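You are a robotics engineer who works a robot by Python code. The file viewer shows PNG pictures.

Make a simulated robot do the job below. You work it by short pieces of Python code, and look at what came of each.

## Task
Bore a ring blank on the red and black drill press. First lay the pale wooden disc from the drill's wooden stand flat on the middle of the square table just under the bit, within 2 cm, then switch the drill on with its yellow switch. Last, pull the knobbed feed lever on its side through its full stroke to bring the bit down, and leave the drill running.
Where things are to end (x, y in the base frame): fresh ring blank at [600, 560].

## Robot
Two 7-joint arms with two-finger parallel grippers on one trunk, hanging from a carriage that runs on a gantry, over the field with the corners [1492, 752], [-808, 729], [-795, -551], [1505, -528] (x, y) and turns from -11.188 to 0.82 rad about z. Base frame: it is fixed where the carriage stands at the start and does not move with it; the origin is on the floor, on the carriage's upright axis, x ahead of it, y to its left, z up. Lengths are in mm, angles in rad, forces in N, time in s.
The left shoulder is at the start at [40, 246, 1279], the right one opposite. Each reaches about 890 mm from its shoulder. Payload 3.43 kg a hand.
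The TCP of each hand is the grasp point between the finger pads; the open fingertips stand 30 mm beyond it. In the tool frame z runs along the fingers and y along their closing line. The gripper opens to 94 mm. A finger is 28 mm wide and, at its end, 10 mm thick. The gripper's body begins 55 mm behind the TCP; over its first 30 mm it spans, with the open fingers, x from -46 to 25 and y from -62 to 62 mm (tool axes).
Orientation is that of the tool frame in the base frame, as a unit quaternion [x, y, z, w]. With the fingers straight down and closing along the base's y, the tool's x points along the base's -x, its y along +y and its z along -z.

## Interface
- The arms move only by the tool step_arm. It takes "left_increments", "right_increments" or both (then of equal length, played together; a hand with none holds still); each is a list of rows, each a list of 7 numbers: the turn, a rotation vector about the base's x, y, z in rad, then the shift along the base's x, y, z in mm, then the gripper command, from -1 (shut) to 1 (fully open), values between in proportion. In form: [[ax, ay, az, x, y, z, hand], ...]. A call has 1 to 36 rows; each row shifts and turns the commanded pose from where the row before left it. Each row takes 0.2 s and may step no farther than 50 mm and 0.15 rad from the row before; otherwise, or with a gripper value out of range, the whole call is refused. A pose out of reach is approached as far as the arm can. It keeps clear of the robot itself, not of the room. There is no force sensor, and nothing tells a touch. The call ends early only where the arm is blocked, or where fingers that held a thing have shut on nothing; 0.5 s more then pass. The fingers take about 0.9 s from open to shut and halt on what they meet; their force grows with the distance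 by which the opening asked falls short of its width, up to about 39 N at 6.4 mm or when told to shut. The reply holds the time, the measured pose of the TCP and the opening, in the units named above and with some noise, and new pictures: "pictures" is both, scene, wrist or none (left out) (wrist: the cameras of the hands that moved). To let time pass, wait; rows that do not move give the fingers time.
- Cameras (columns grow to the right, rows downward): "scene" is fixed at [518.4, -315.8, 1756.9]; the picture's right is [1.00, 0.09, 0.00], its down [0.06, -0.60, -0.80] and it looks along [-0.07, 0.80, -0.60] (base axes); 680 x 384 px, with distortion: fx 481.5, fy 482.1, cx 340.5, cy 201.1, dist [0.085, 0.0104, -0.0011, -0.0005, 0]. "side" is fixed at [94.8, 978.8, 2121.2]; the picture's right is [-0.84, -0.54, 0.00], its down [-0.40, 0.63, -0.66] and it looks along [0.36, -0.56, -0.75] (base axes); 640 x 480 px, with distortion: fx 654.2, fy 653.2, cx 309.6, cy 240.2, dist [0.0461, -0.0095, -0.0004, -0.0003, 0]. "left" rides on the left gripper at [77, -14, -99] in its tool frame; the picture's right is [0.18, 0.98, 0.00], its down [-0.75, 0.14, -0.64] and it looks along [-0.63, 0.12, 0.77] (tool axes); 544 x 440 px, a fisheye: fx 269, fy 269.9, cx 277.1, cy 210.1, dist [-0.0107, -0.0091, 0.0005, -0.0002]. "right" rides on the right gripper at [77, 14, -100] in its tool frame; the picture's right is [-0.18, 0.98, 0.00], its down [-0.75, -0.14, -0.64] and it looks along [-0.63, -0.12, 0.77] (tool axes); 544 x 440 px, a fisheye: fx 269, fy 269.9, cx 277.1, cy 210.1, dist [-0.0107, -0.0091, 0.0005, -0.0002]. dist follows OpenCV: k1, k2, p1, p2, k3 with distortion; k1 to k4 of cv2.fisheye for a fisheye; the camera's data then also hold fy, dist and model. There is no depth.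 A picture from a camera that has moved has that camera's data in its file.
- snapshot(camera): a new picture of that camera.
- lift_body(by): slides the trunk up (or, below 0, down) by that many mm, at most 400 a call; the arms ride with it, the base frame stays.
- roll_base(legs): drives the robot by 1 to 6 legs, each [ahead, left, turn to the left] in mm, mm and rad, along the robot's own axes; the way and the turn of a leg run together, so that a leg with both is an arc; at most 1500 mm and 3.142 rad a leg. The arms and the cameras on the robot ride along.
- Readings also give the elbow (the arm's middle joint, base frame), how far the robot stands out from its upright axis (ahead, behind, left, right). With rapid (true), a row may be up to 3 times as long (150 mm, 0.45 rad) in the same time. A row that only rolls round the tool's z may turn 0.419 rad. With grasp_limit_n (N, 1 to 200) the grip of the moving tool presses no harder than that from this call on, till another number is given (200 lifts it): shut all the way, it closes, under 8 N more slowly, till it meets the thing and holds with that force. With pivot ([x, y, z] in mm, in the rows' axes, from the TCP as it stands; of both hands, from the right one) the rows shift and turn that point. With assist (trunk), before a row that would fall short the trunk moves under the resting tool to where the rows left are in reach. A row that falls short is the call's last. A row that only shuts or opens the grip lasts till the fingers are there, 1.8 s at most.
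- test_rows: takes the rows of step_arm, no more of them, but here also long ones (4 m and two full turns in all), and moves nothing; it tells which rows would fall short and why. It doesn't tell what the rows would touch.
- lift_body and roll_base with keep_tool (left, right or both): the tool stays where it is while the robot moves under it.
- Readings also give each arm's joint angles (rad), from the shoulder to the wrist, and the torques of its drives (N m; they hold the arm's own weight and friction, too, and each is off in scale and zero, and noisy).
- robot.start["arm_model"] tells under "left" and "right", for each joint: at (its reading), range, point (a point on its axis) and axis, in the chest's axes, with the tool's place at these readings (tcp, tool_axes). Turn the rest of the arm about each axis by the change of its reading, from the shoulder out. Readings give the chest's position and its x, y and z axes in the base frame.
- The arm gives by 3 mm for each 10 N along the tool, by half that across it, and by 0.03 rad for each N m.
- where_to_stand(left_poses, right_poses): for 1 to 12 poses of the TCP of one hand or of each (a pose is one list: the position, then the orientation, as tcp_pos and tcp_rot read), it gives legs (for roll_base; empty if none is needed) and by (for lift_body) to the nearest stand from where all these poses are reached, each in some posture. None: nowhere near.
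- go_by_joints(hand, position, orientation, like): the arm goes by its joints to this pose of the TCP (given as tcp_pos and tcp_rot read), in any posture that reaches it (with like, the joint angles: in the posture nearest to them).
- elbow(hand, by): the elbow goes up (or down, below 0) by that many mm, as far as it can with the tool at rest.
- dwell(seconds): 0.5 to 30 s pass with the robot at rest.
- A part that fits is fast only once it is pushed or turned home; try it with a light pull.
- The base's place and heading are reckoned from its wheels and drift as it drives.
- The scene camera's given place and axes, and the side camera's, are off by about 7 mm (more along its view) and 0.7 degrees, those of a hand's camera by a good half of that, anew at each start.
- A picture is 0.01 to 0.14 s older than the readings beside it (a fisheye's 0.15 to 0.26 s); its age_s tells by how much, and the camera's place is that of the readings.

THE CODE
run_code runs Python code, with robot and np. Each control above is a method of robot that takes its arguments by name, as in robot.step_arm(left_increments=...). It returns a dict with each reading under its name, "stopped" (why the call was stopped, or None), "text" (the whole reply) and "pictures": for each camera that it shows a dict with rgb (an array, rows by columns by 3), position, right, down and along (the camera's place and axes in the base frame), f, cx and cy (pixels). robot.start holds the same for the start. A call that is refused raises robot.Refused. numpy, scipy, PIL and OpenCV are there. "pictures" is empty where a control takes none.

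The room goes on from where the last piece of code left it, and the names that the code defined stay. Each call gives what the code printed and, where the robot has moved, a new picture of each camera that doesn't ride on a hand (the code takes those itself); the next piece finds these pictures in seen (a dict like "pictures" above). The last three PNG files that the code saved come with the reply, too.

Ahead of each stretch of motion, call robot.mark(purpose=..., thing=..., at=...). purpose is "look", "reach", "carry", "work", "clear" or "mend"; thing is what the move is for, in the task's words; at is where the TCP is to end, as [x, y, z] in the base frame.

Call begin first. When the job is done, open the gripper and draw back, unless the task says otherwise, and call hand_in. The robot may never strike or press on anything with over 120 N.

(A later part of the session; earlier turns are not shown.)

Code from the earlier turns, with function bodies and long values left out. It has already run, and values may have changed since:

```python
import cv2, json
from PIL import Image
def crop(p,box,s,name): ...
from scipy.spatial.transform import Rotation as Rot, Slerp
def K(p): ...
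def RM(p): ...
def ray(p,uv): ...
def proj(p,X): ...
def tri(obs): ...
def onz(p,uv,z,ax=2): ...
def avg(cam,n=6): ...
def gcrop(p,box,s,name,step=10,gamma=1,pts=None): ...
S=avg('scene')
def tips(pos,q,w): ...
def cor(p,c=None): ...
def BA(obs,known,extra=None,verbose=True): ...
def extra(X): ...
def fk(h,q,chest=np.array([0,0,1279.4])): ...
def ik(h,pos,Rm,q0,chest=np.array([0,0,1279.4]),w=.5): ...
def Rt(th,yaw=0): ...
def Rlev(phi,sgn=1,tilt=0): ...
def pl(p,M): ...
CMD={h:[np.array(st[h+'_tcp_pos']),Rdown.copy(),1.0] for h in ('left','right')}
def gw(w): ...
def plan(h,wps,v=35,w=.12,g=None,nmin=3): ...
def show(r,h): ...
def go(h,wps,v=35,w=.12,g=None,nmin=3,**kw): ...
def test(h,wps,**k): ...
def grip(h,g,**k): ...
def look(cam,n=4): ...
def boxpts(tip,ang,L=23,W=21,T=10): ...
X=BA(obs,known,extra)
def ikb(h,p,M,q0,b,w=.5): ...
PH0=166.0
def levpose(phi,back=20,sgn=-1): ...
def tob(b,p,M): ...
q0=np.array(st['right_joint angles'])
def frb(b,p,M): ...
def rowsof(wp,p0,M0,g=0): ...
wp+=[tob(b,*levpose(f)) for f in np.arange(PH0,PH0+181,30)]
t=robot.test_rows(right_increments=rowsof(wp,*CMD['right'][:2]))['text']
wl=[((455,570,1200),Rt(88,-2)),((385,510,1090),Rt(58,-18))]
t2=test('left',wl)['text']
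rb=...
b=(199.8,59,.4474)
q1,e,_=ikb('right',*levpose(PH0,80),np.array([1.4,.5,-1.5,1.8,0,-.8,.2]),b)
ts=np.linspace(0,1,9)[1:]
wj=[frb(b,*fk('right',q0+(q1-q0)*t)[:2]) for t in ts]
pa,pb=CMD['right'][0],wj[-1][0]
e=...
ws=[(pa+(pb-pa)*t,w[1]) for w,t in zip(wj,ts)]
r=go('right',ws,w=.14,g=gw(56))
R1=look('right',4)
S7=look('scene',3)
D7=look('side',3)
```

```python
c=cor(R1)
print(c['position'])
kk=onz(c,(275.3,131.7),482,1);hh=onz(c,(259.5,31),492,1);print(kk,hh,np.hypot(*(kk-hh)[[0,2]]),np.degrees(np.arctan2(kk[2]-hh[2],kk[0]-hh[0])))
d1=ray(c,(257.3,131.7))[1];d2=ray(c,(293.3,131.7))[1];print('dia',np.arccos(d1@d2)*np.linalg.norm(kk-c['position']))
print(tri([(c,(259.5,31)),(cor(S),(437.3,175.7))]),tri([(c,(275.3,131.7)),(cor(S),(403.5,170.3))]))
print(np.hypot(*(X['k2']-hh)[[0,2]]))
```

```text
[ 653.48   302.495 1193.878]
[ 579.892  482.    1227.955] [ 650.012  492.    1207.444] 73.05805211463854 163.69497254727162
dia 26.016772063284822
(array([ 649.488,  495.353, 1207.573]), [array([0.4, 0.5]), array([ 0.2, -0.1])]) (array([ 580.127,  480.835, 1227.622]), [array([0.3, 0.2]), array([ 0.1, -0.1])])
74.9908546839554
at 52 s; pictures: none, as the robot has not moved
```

```python
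HUB=np.array([649.9,482.4,1207.5]);RAD=72.8;PH0=163.8
robot.mark(purpose='reach',thing='knobbed feed lever',at=levpose(PH0,18)[0].round().tolist())
r=go('right',[levpose(PH0,18)],v=14,g=gw(44))
if not r['stopped'] and np.linalg.norm(np.array(r['right_tcp_pos'])-CMD['right'][0])<2.5: r=grip('right',-1)
R2=look('right',2);gcrop(cor(R2),(170,0,390,260),4,'a.png',step=10,gamma=.6)
L8=look('left',2);gcrop(cor(L8),(110,60,230,170),8,'b.png',step=10,gamma=.7,pts=[X['bit']])
```

```text
stopped None clock 54.0
  tcp_pos [581.3, 463.9, 1226.8]
  tcp_rot [0.701, -0.094, -0.103, -0.7]
  width 44.1
  joint angles [1.492, 0.332, -1.644, 1.794, 0.113, -0.326, 0.18]
  joint torques [22.98, -0.86, 13.59, 0.7, 2.92, 0.19, -0.03]
  elbow [674.7, -75.1, 1249.3]
  err [ 1.126  0.198 -1.011] [ 0.    -0.003  0.003] chest [200.9, 59.2, 1278.6]
stopped None clock 55.1
  tcp_pos [581.1, 463.9, 1226.8]
  tcp_rot [0.701, -0.094, -0.103, -0.7]
  width 25.4
  joint angles [1.492, 0.332, -1.644, 1.796, 0.113, -0.326, 0.18]
  joint torques [22.88, -0.41, 13.19, 0.73, 2.79, 0.05, -0.03]
  elbow [674.7, -75.1, 1249.3]
  err [ 0.926  0.198 -1.011] [ 0.    -0.003  0.003] chest [200.9, 59.2, 1278.6]
at 57 s; pictures: scene, side, a.png, b.png
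```

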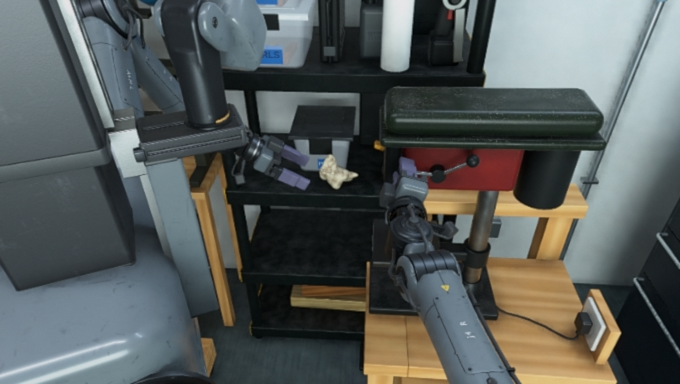

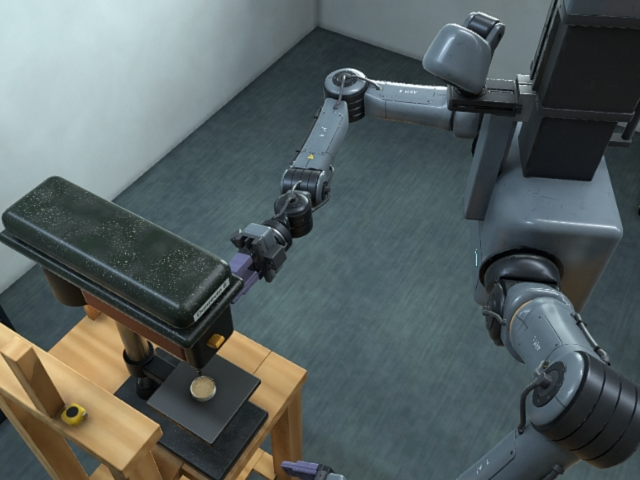

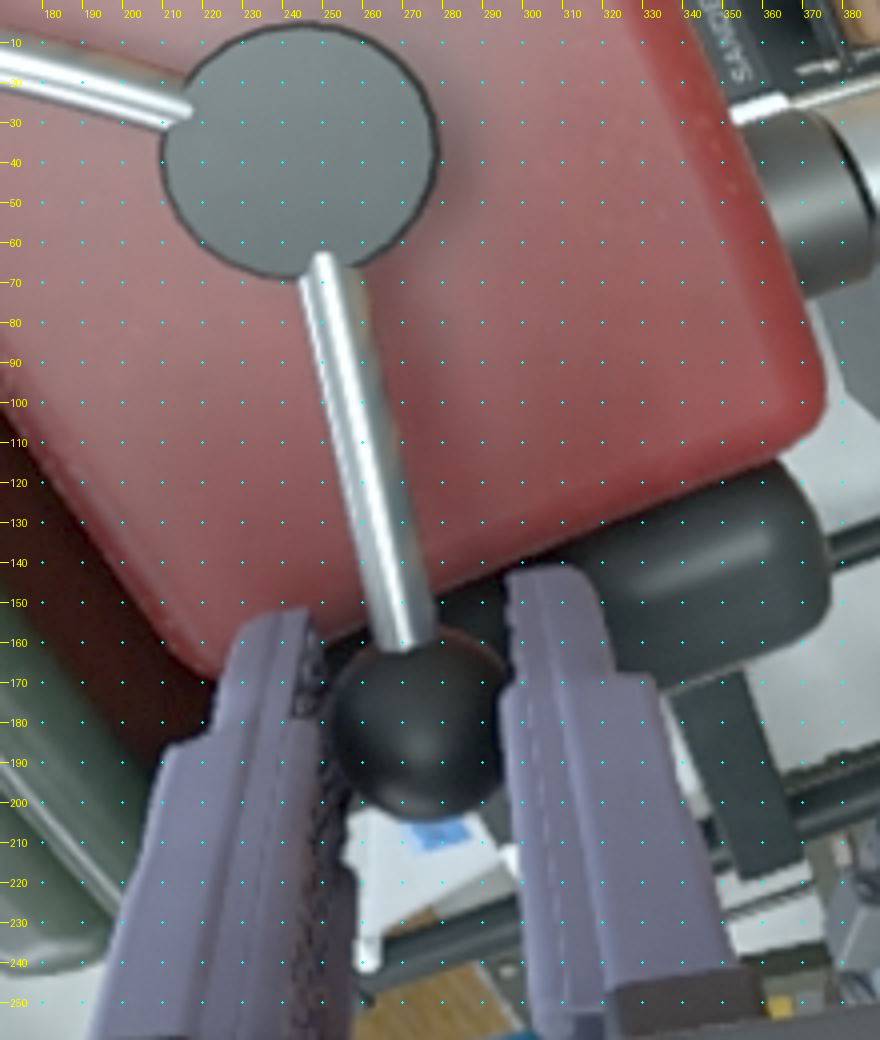

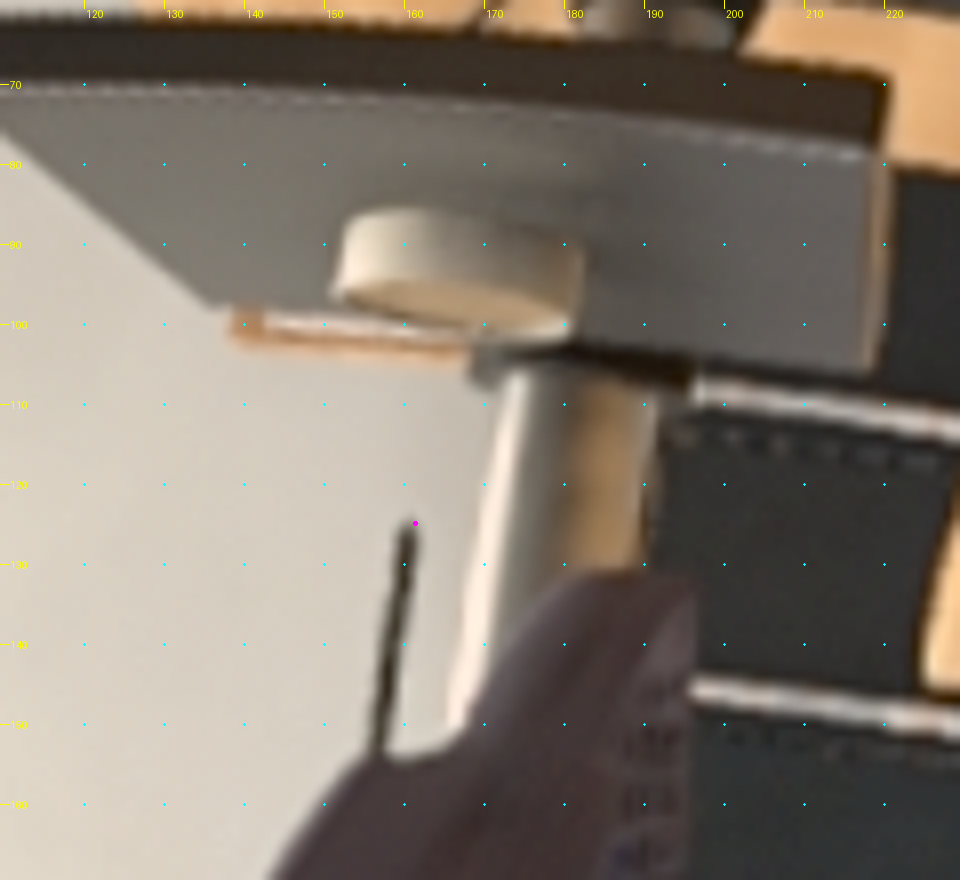

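```python
print(tri([(cor(R2),(244,37)),(cor(S),(437.3,175.7))]),tri([(cor(R2),(275.5,180.5)),(cor(R1),(275.3,131.7))]))
ANG=0.
def arc(to,step=6.,g=-1):
    global ANG
    n=max(2,int(np.ceil(abs(to-ANG)/step))+1)
    vel=np.minimum(1,np.minimum(np.arange(n)+1,n-np.arange(n))/2.);a=ANG+(to-ANG)*np.cumsum(vel)/vel.sum()
    wp=[levpose(PH0+x,18) for x in a]
    r=robot.step_arm(right_increments=rowsof(wp,*CMD['right'][:2],g=g))
    CMD['right']=[*wp[-1],g];ANG=to;show(r,'right')
    M=Rot.from_quat(r['right_tcp_rot']).as_matrix();k=np.array(r['right_tcp_pos'])+18*M[:,2]-HUB
    print('  cmd',to,'knob angle',(np.degrees(np.arctan2(k[2],k[0]))-PH0+30)%360-30,'radius',np.hypot(k[0],k[2]))
    if r['stopped']:print(r['text'])
    return r
def views():
    global Ra,La,Sa
    Ra=look('right',1);La=look('left',2);Sa=look('scene',1)
    gcrop(cor(Ra),(170,0,390,260),3,'a.png',step=20,gamma=.6)
    gcrop(cor(La),(110,60,230,170),8,'b.png',step=10,gamma=.7,pts=[X['bit']-[0,-6,d] for d in range(0,61,10)])
    gcrop(cor(Sa),(360,130,500,250),6,'c.png',gamma=.6)
robot.mark(purpose='work',thing='knobbed feed lever',at=levpose(PH0+40,18)[0].round().tolist())
r=arc(40);views()
```

```text
(array([ 647.959,  494.407, 1207.907]), [array([-1.4, -1.5]), array([-0.5,  0. ])]) (array([ 581.611,  476.482, 1225.982]), [array([-2.2, -0.2]), array([1.5, 0.1])])
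stopped None clock 59.1
  tcp_pos [583.2, 464.7, 1178.1]
  tcp_rot [-0.691, -0.147, -0.143, 0.694]
  width 25.4
  joint angles [1.553, 0.293, -1.883, 1.752, 0.335, -0.318, -0.492]
  joint torques [22.0, -0.42, 12.02, 1.96, 2.36, 0.49, -0.09]
  elbow [672.9, -66.4, 1263.8]
  err [-0.274  0.965 -0.022] [ 0.003  0.003 -0.004] chest [201.3, 59.7, 1279.9]
  cmd 40 knob angle 39.91172659633048 radius 72.97584272239008
at 60 s; pictures: scene, side, a.png, b.png, c.png
```

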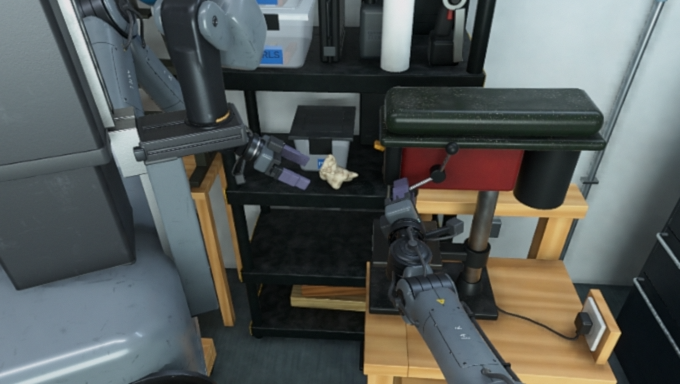

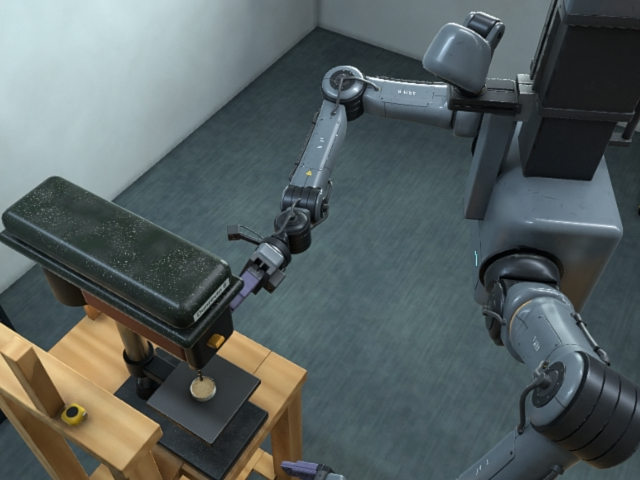

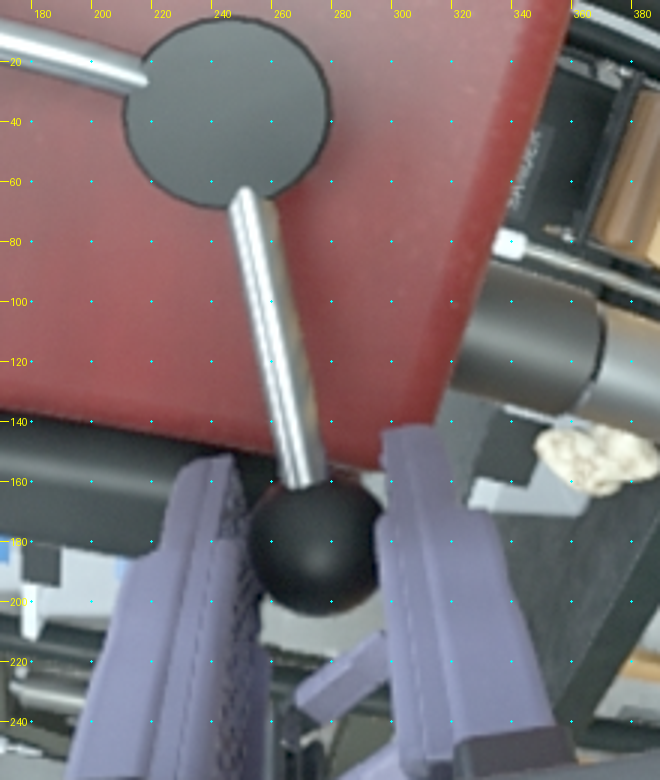

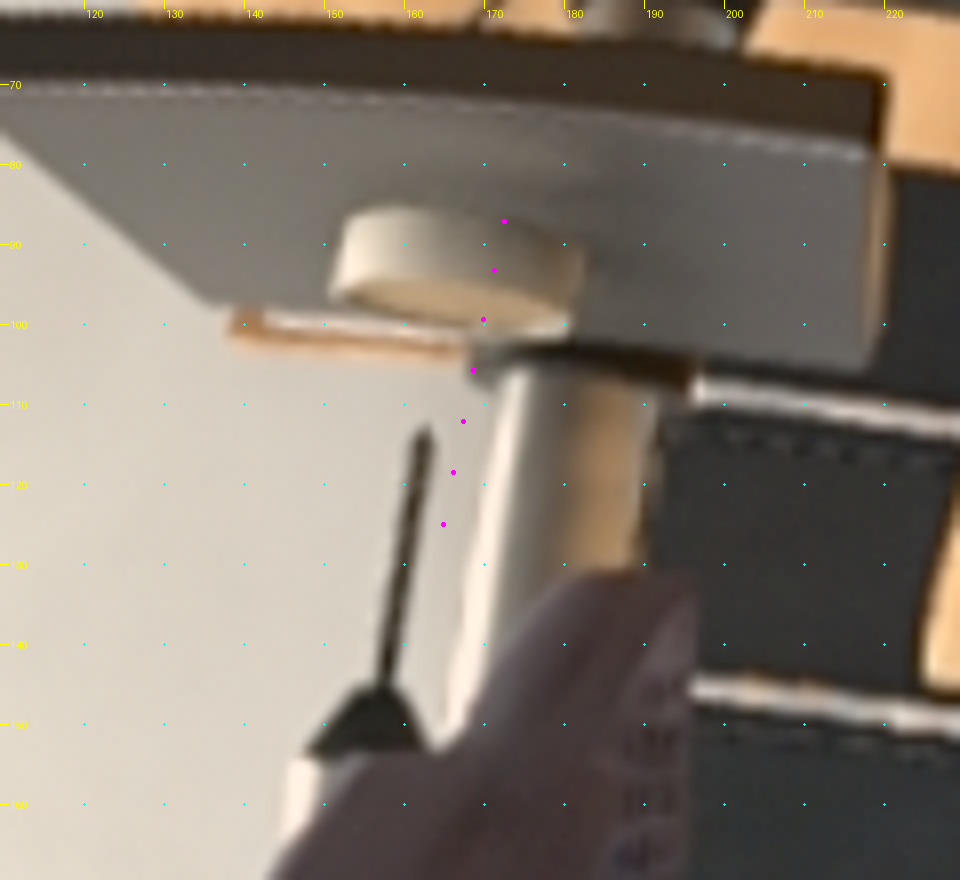

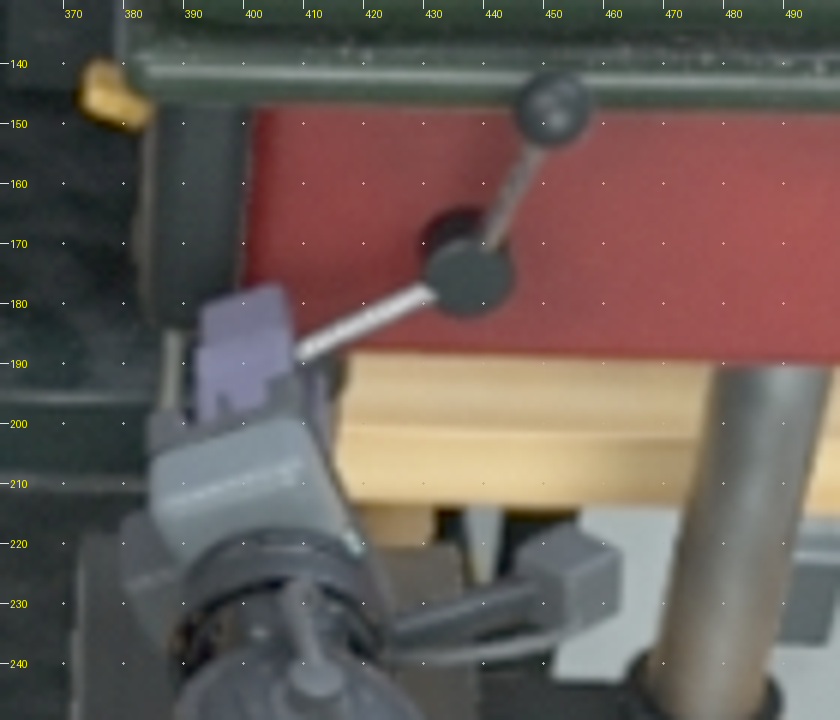

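```python
robot.mark(purpose='work',thing='knobbed feed lever',at=levpose(PH0+84,18)[0].round().tolist())
r=arc(84);views()
```

```text
stopped None clock 63.1
  tcp_pos [623.0, 464.6, 1141.3]
  tcp_rot [-0.585, -0.397, -0.389, 0.59]
  width 25.4
  joint angles [1.641, 0.232, -2.122, 1.614, 0.525, -0.243, -1.131]
  joint torques [25.2, 0.76, 11.12, -1.78, 3.1, -0.18, -0.21]
  elbow [667.6, -42.8, 1285.1]
  err [0.425 0.474 1.203] [-0.     0.004  0.003] chest [201.0, 59.7, 1279.6]
  cmd 84 knob angle 83.9100243536052 radius 71.55425287188888
at 64 s; pictures: scene, side, a.png, b.png, c.png
```

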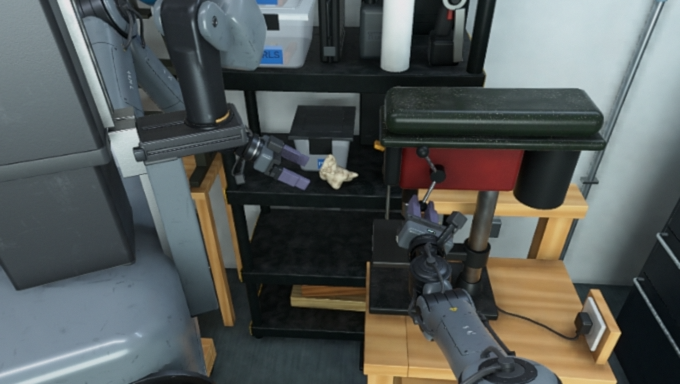

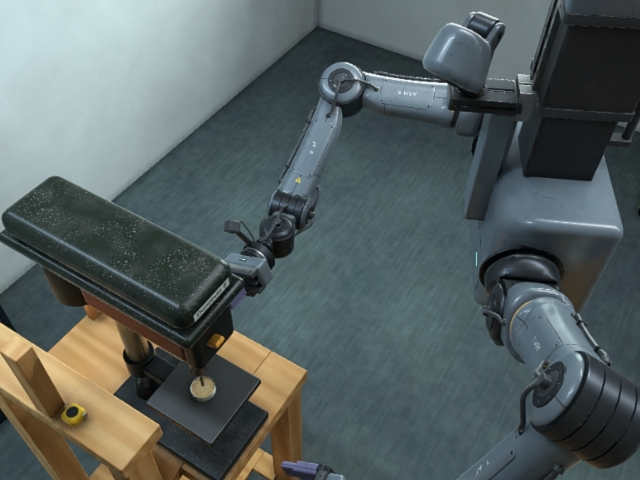

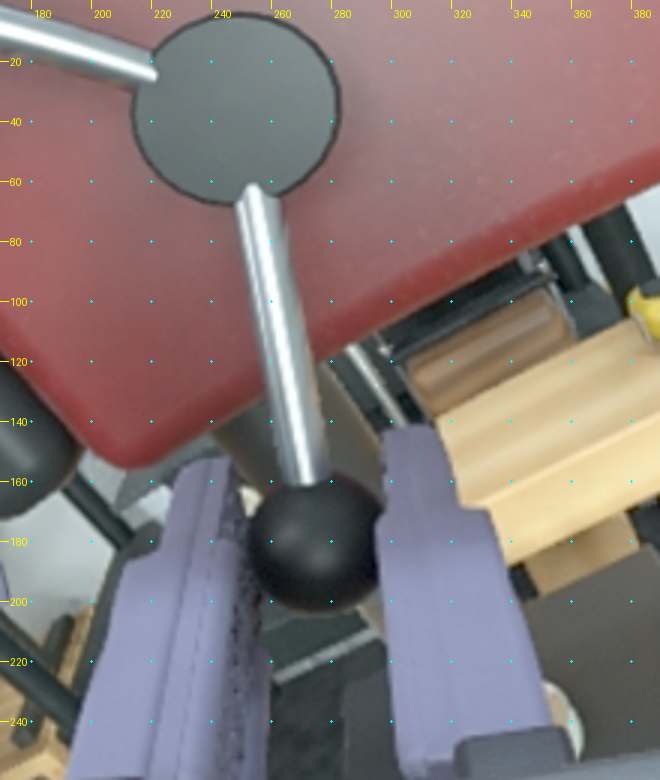

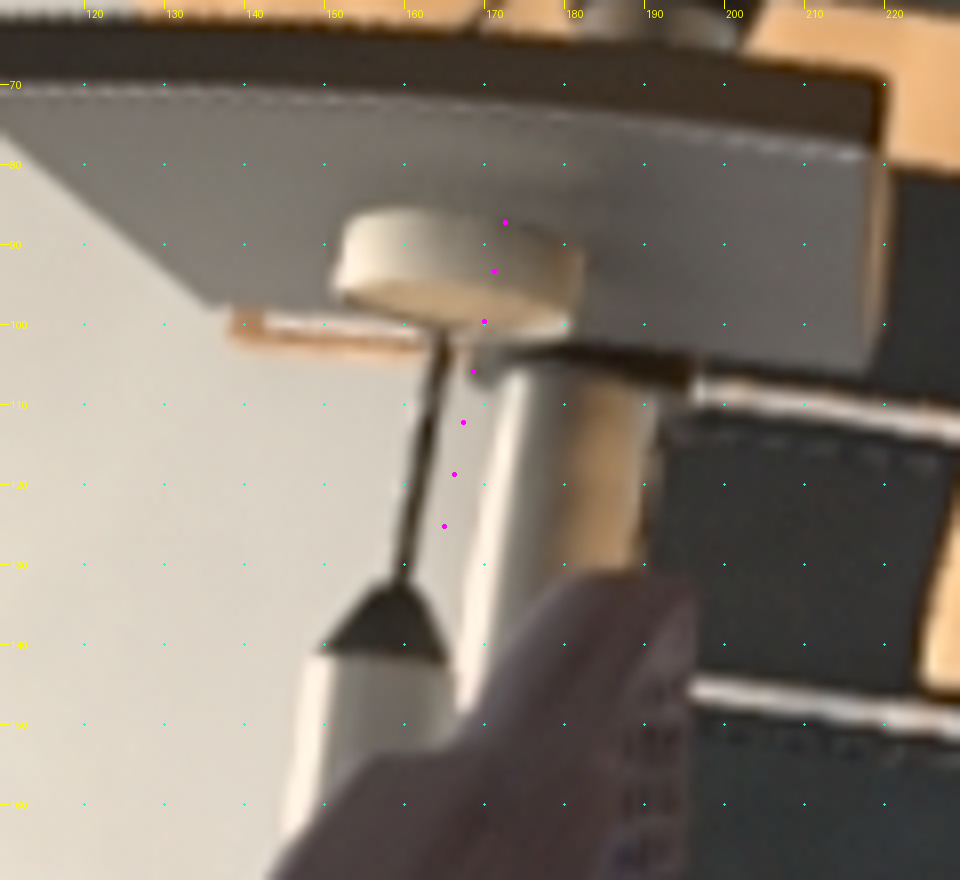

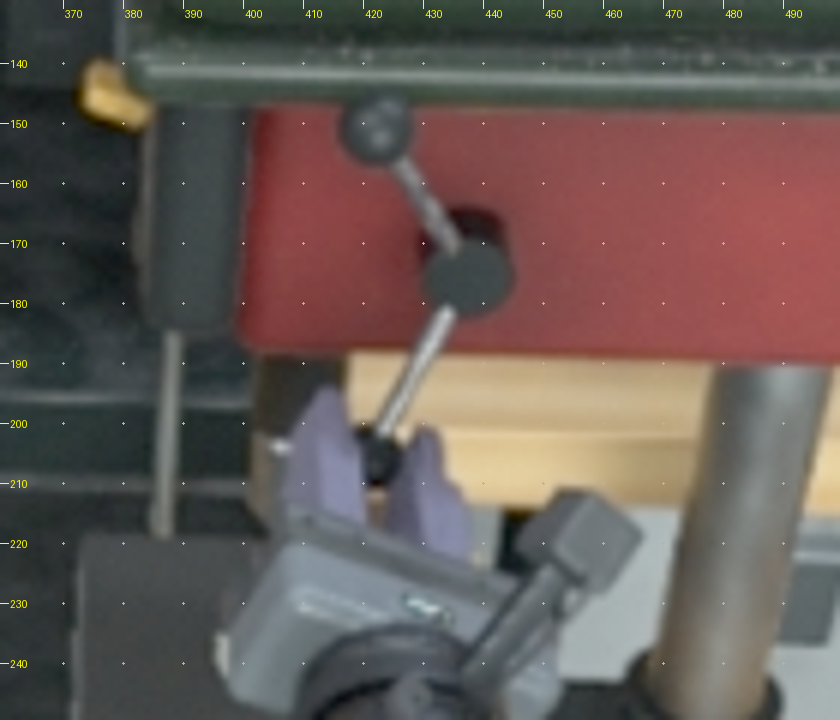

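```python
robot.mark(purpose='work',thing='knobbed feed lever',at=levpose(PH0+105,18)[0].round().tolist())
def lag(r):
    M=Rot.from_quat(r['right_tcp_rot']).as_matrix();k=np.array(r['right_tcp_pos'])+18*M[:,2]-HUB
    return ANG-((np.degrees(np.arctan2(k[2],k[0]))-PH0+30)%360-30)
while ANG<125:
    r=arc(ANG+6,step=6)
    if r['stopped'] or lag(r)>1.5 or abs(r['right_joint torques'][5])>1.8 or r['right_width']>26.5:break
views()
```

```text
stopped None clock 65.5
  tcp_pos [630.5, 464.8, 1138.5]
  tcp_rot [-0.564, -0.426, -0.42, 0.569]
  width 25.4
  joint angles [1.649, 0.223, -2.149, 1.592, 0.546, -0.23, -1.216]
  joint torques [24.61, 1.01, 10.49, -2.24, 2.44, -0.29, -0.07]
  elbow [665.6, -46.8, 1288.7]
  err [0.73  0.602 0.909] [0.001 0.005 0.001] chest [200.9, 59.7, 1279.6]
  cmd 90 knob angle 90.34117395747285 radius 71.71917514009897
stopped None clock 66.3
  tcp_pos [637.4, 464.8, 1135.6]
  tcp_rot [-0.54, -0.455, -0.45, 0.547]
  width 25.4
  joint angles [1.658, 0.215, -2.175, 1.569, 0.567, -0.218, -1.3]
  joint torques [24.45, 1.63, 10.56, -2.5, 2.12, -0.39, -0.03]
  elbow [669.2, -40.7, 1291.4]
  err [ 0.211  0.528 -0.251] [0.003 0.004 0.002] chest [201.1, 59.7, 1279.6]
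  cmd 96 knob angle 96.16623134644868 radius 72.96041875895953
stopped None clock 67.6
  tcp_pos [644.6, 465.9, 1135.7]
  tcp_rot [-0.515, -0.484, -0.48, 0.52]
  width 25.4
  joint angles [1.655, 0.222, -2.164, 1.55, 0.557, -0.195, -1.405]
  joint torques [23.21, 0.71, 9.62, -2.97, 1.95, -0.53, -0.12]
  elbow [667.5, -44.1, 1284.3]
  err [-0.149  1.552  0.804] [ 0.001 -0.002 -0.001] chest [200.4, 59.6, 1276.3]
  cmd 102 knob angle 101.84892429937412 radius 71.98372909412967
stopped None clock 68.5
  tcp_pos [650.8, 464.9, 1135.3]
  tcp_rot [0.49, 0.507, 0.502, -0.501]
  width 25.9
  joint angles [1.663, 0.216, -2.187, 1.531, 0.576, -0.183, -1.475]
  joint torques [25.24, 2.09, 9.95, -4.13, 2.25, -0.69, -0.46]
  elbow [670.2, -44.2, 1291.1]
  err [-1.567  0.476  0.564] [0.006 0.013 0.006] chest [200.0, 59.8, 1276.3]
  cmd 108 knob angle 106.68562628166302 radius 72.09719790310221
stopped None clock 69.5
  tcp_pos [651.2, 465.4, 1135.3]
  tcp_rot [0.459, 0.536, 0.523, -0.479]
  width 25.9
  joint angles [1.656, 0.215, -2.185, 1.511, 0.579, -0.15, -1.576]
  joint torques [25.02, 6.26, 7.94, -10.39, 0.88, -2.96, -0.36]
  elbow [670.2, -44.2, 1291.1]
  err [-8.76   0.9   -0.074] [0.005 0.015 0.023] chest [199.4, 59.3, 1279.3]
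  cmd 114 knob angle 106.75604345168779 radius 72.11360693889296
at 71 s; pictures: scene, side, a.png, b.png, c.png
```

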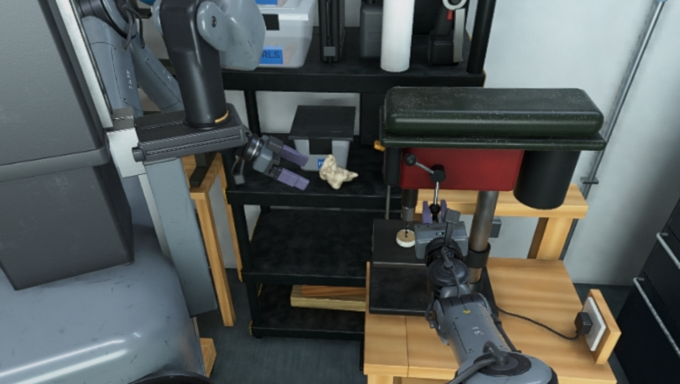

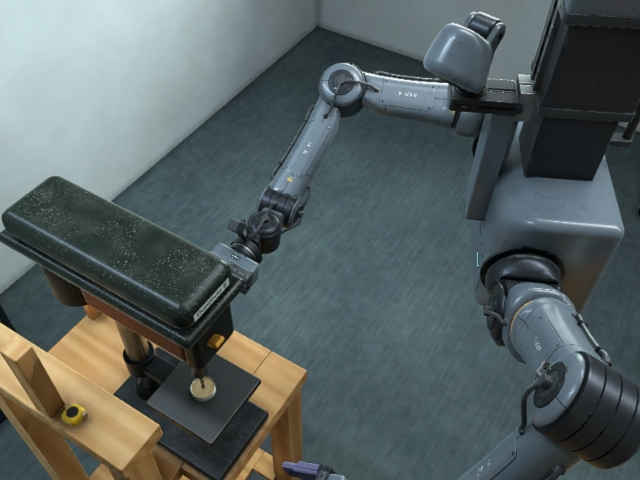

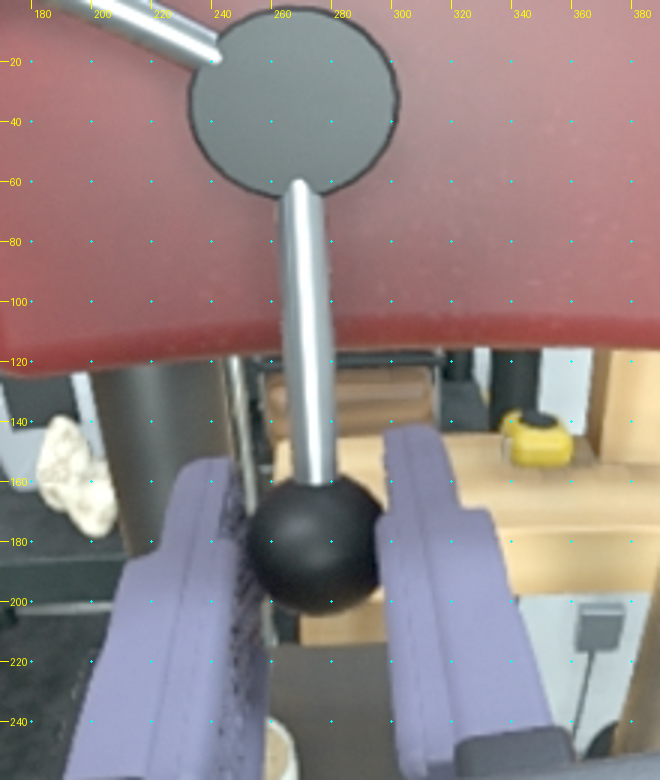

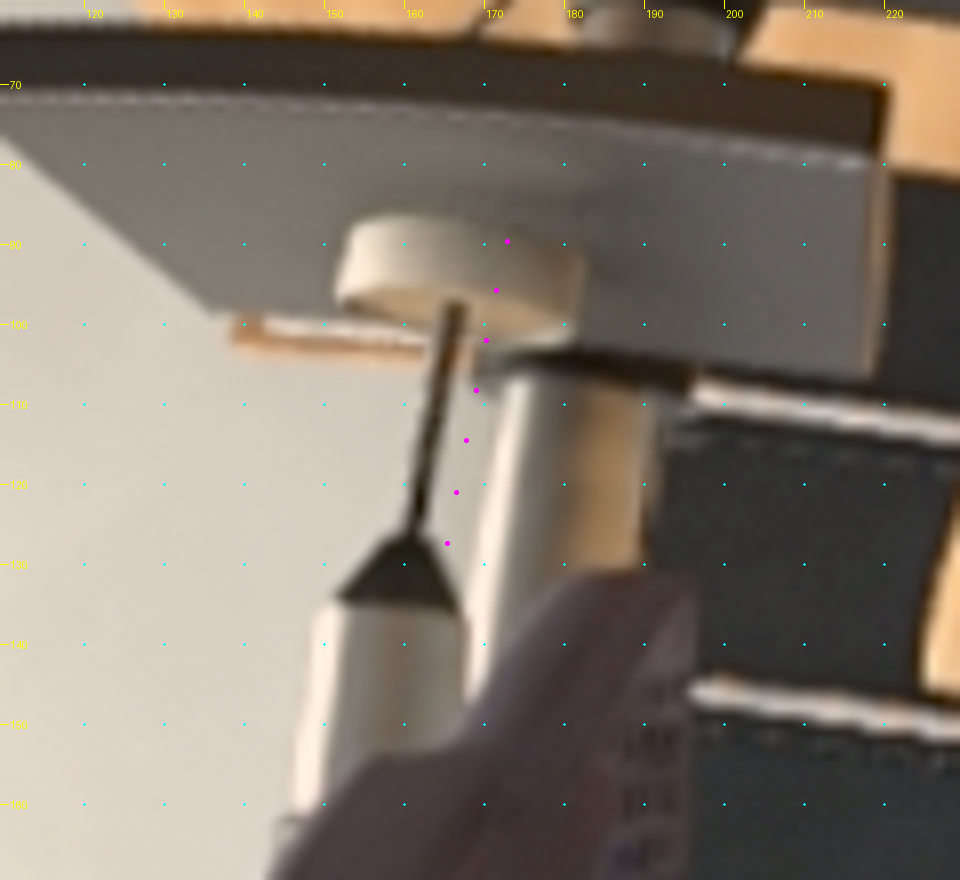

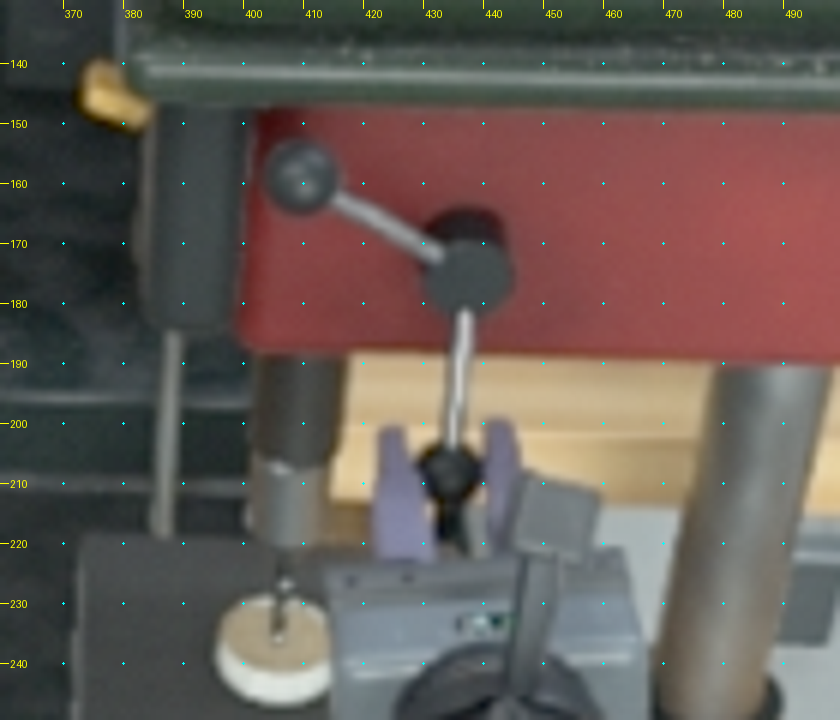

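```python
Rb=look('right',1)
def hubc(p):
    g=cv2.cvtColor(p['rgb'],cv2.COLOR_RGB2GRAY).astype(np.float32);return g
print('image shift while held at the stop',cv2.phaseCorrelate(hubc(Ra)[0:130,180:330],hubc(Rb)[0:130,180:330]))
sh=cv2.phaseCorrelate(hubc(Ra)[0:130,180:330],hubc(Rb)[0:130,180:330])[0]
if np.hypot(*sh)<2:
    robot.mark(purpose='clear',thing='knobbed feed lever',at=levpose(PH0+107,18)[0].round().tolist())
    r=arc(107)
    r=grip('right',gw(40))
views()
```

```text
image shift while held at the stop ((0.07315904045263721, 0.48593764786819804), 0.984932553138262)
stopped None clock 73.9
  tcp_pos [648.1, 464.4, 1134.5]
  tcp_rot [0.487, 0.511, 0.502, -0.5]
  width 25.9
  joint angles [1.639, 0.225, -2.157, 1.531, 0.557, -0.162, -1.51]
  joint torques [24.99, 3.69, 10.39, -4.71, 2.22, -1.54, 0.15]
  elbow [667.8, -48.6, 1284.3]
  err [-2.996 -0.011 -0.207] [ 0.004 -0.012  0.012] chest [200.7, 59.7, 1278.2]
  cmd 107 knob angle 104.47471594499603 radius 72.96624533622496
stopped None clock 74.9
  tcp_pos [649.6, 463.7, 1135.1]
  tcp_rot [0.491, 0.507, 0.503, -0.499]
  width 40.8
  joint angles [1.637, 0.229, -2.154, 1.534, 0.555, -0.176, -1.504]
  joint torques [24.37, 1.72, 11.3, -2.41, 2.41, -0.73, -0.03]
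  elbow [667.8, -48.6, 1284.3]
  err [-1.496 -0.711  0.393] [ 0.004 -0.006  0.002] chest [201.0, 59.7, 1278.3]
at 76 s; pictures: scene, side, a.png, b.png, c.png
```

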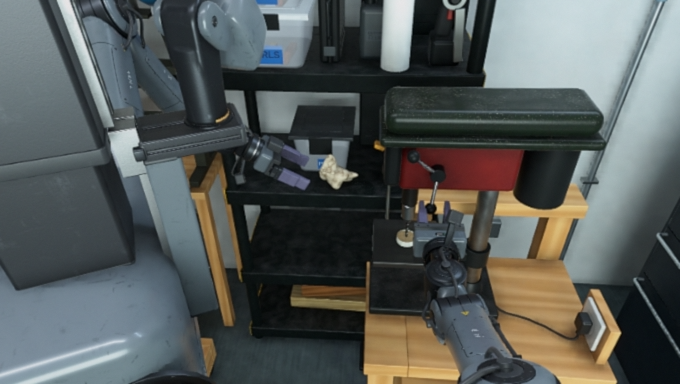

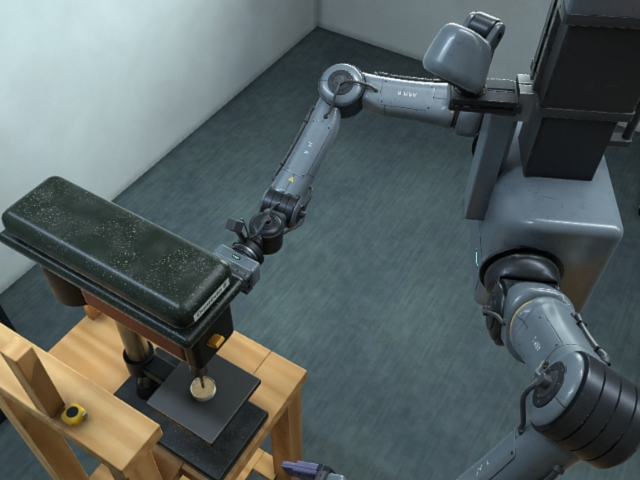

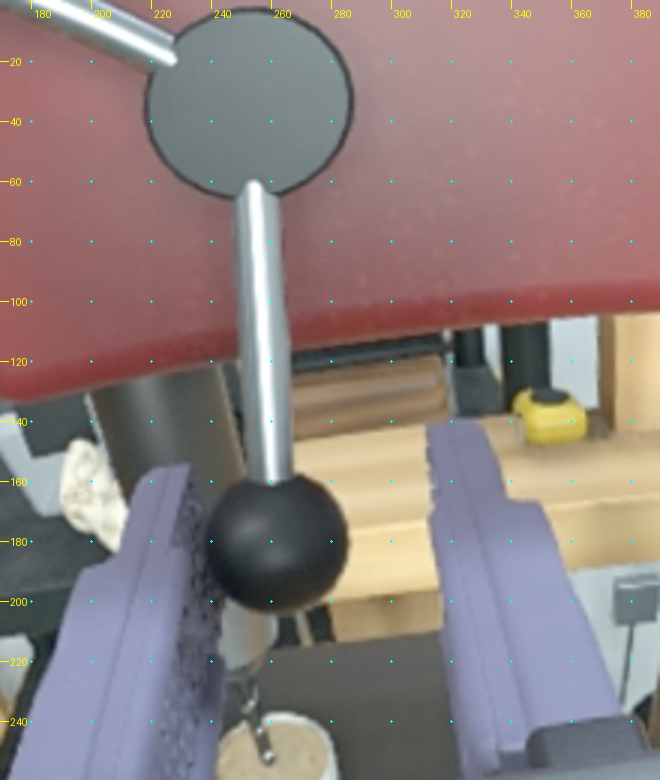

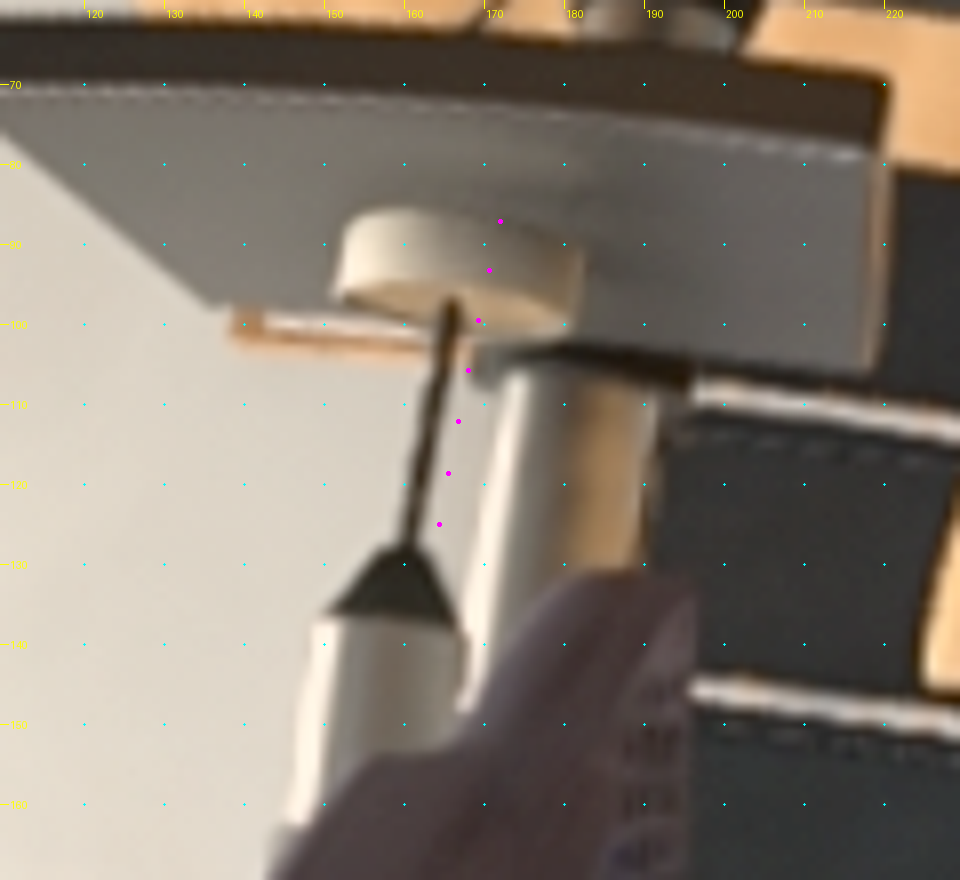

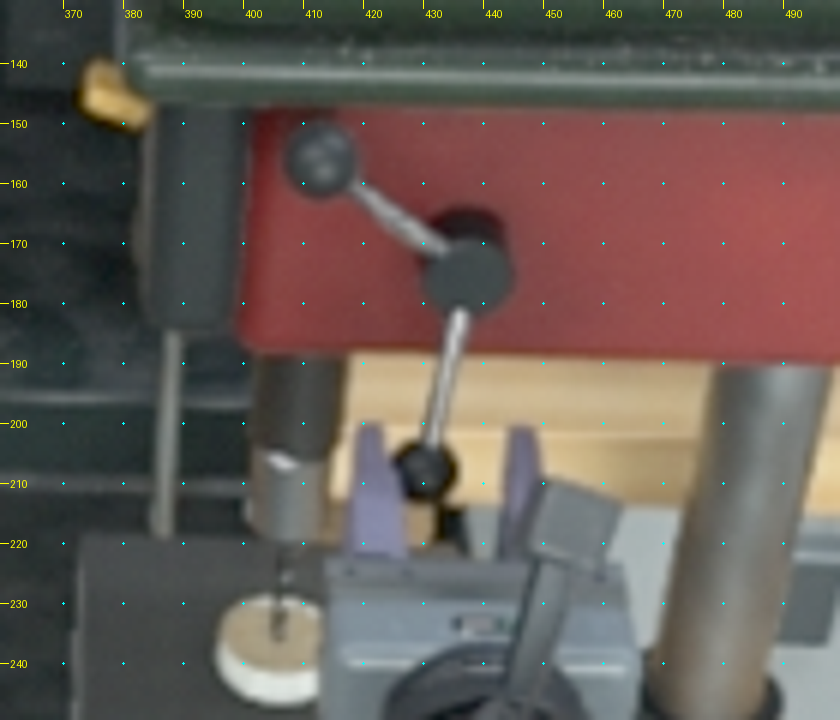

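```python
cs=cor(S);h=onz(cs,(437.3,175.7),494.5,1)
def an(uv):
    k=onz(cs,uv,481,1)-h;return np.degrees(np.arctan2(k[2],k[0]))%360,np.hypot(k[0],k[2])
print(h,an((472.7,160.8)),an((409.6,159)),an((403.5,170.3)),an((434.3,208.3)))
print(onz(cs,(407,205),562,1),onz(cs,(406,221),562,1))
gcrop(cor(Ra),(215,195,305,270),10,'a.png',step=10,gamma=.8)
```

```text
[ 648.889  494.5   1208.034] (np.float64(37.196700085255934), np.float64(75.58405177575986)) (np.float64(142.2386048280307), np.float64(74.7970746357065)) (np.float64(164.35435682070565), np.float64(71.61296635367846)) (np.float64(270.6522818172289), np.float64(72.31819636367693))
[ 600.693  562.    1079.715] [ 601.856  562.    1032.409]
at 76 s; pictures: a.png
```

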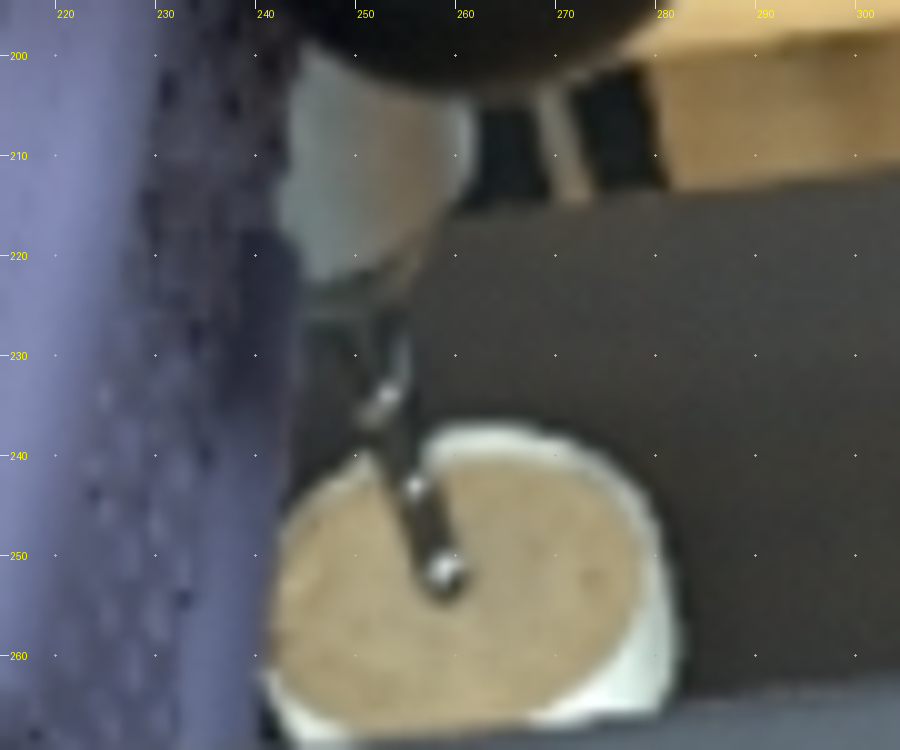

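```python
robot.mark(purpose='work',thing='knobbed feed lever',at=levpose(PH0,18)[0].round().tolist())
r=arc(0,step=7.5,g=gw(40))
Rc=look('right',1);gcrop(cor(Rc),(170,0,390,260),3,'a.png',step=20,gamma=.6)
if not r['stopped']:
    robot.mark(purpose='clear',thing='knobbed feed lever',at=levpose(PH0,150)[0].round().tolist())
    rows,P,Q=plan('right',[levpose(PH0,150)],v=30,g=1)
    for i in range(2):rows[i][6]=gw(40)
    r=robot.step_arm(right_increments=rows);CMD['right']=[P[-1],Q[-1].as_matrix(),1];show(r,'right')
Df=look('side',3);gcrop(cor(Df),(140,320,315,460),6,'b.png',gamma=.7)
fr=[robot.snapshot(camera='right')['pictures']['right'] for i in range(4)]
for p in fr:p['n']='right'
u,v=proj(cor(fr[0]),X['bit']+[0,0,25]).round().astype(int);print(u,v)
im=np.concatenate([p['rgb'][max(0,v-25):v+25,u-50:u+50] for p in fr],0)
Image.fromarray(im).resize((im.shape[1]*6,im.shape[0]*6),Image.BICUBIC).save('c.png')
```

```text
stopped None clock 80.3
  tcp_pos [580.8, 462.9, 1228.0]
  tcp_rot [0.7, -0.097, -0.103, -0.7]
  width 40.0
  joint angles [1.429, 0.335, -1.571, 1.801, 0.065, -0.33, 0.134]
  joint torques [22.53, -0.29, 13.41, 1.85, 3.06, 0.12, -0.1]
  elbow [672.3, -76.8, 1232.3]
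  err [ 0.626 -0.802  0.189] [ 0.001  0.001 -0.002] chest [200.7, 60.2, 1278.1]
  cmd 0 knob angle -0.30643498472269926 radius 72.22786425681818
stopped None clock 82.5
  tcp_pos [580.8, 332.2, 1228.0]
  tcp_rot [-0.7, 0.095, 0.102, 0.7]
  width 94.0
  joint angles [1.421, 0.723, -1.585, 2.189, 0.079, -0.325, 0.115]
  joint torques [19.71, -0.88, 12.55, 1.63, 2.83, 0.21, 0.03]
  elbow [675.4, -209.0, 1235.4]
  err [-0.694  0.492  0.189] [ 0.001 -0.003 -0.   ] chest [200.7, 60.2, 1277.6]
396 14
at 85 s; pictures: scene, side, a.png, b.png, c.png
```

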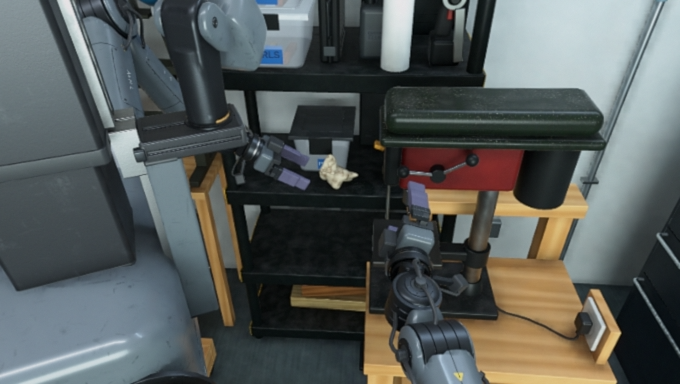

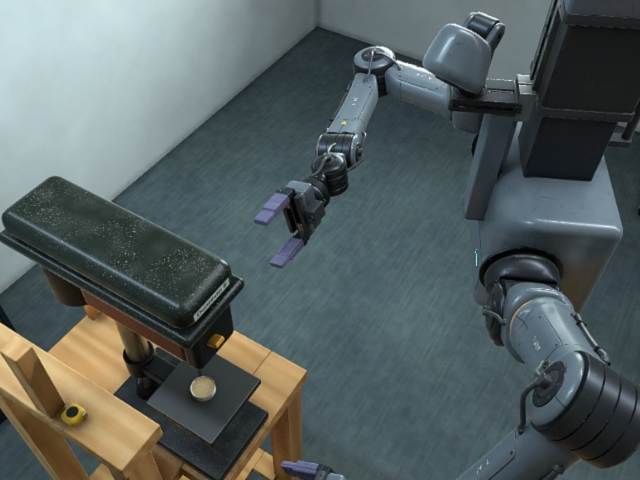

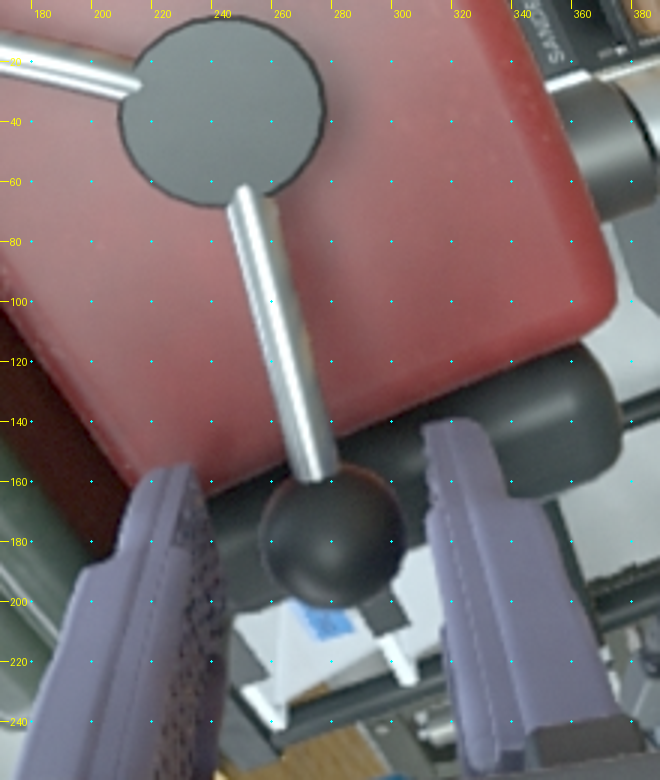

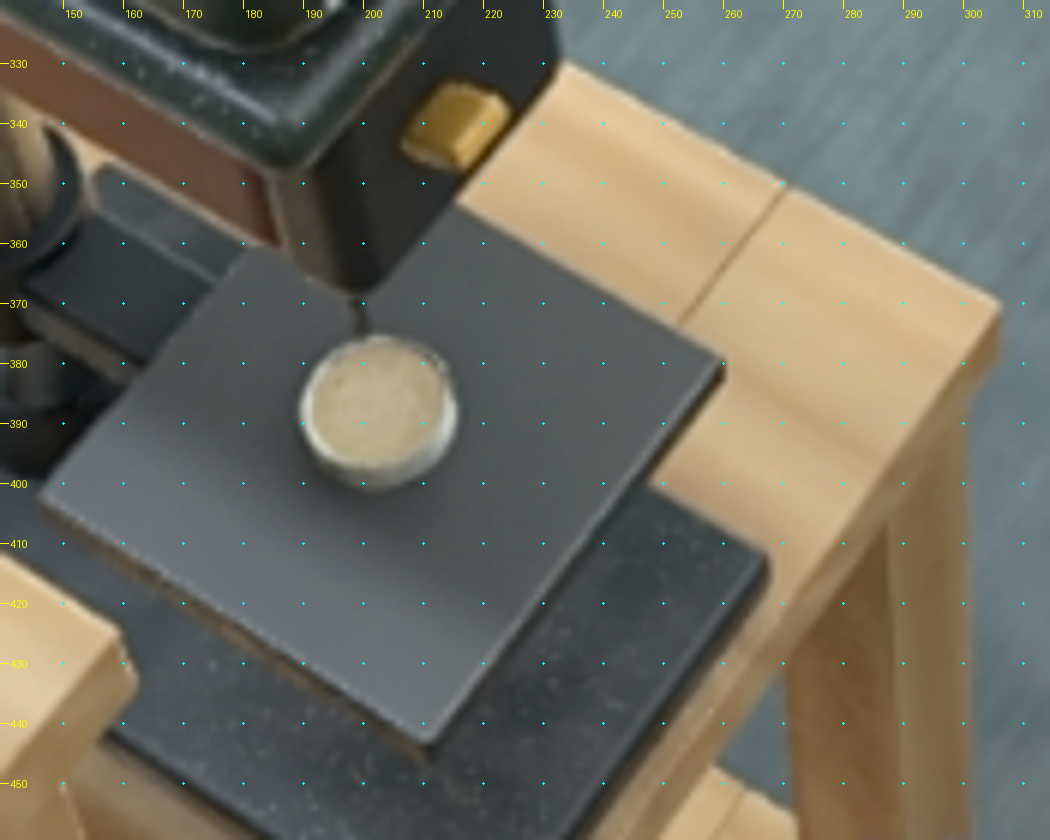

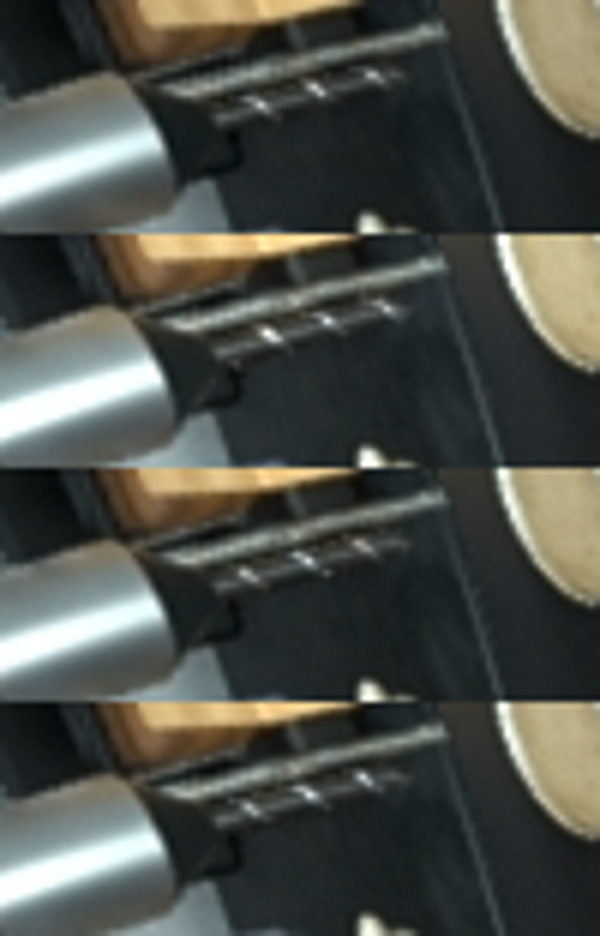

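Request:
hand_in()

```text
Handed in.
```

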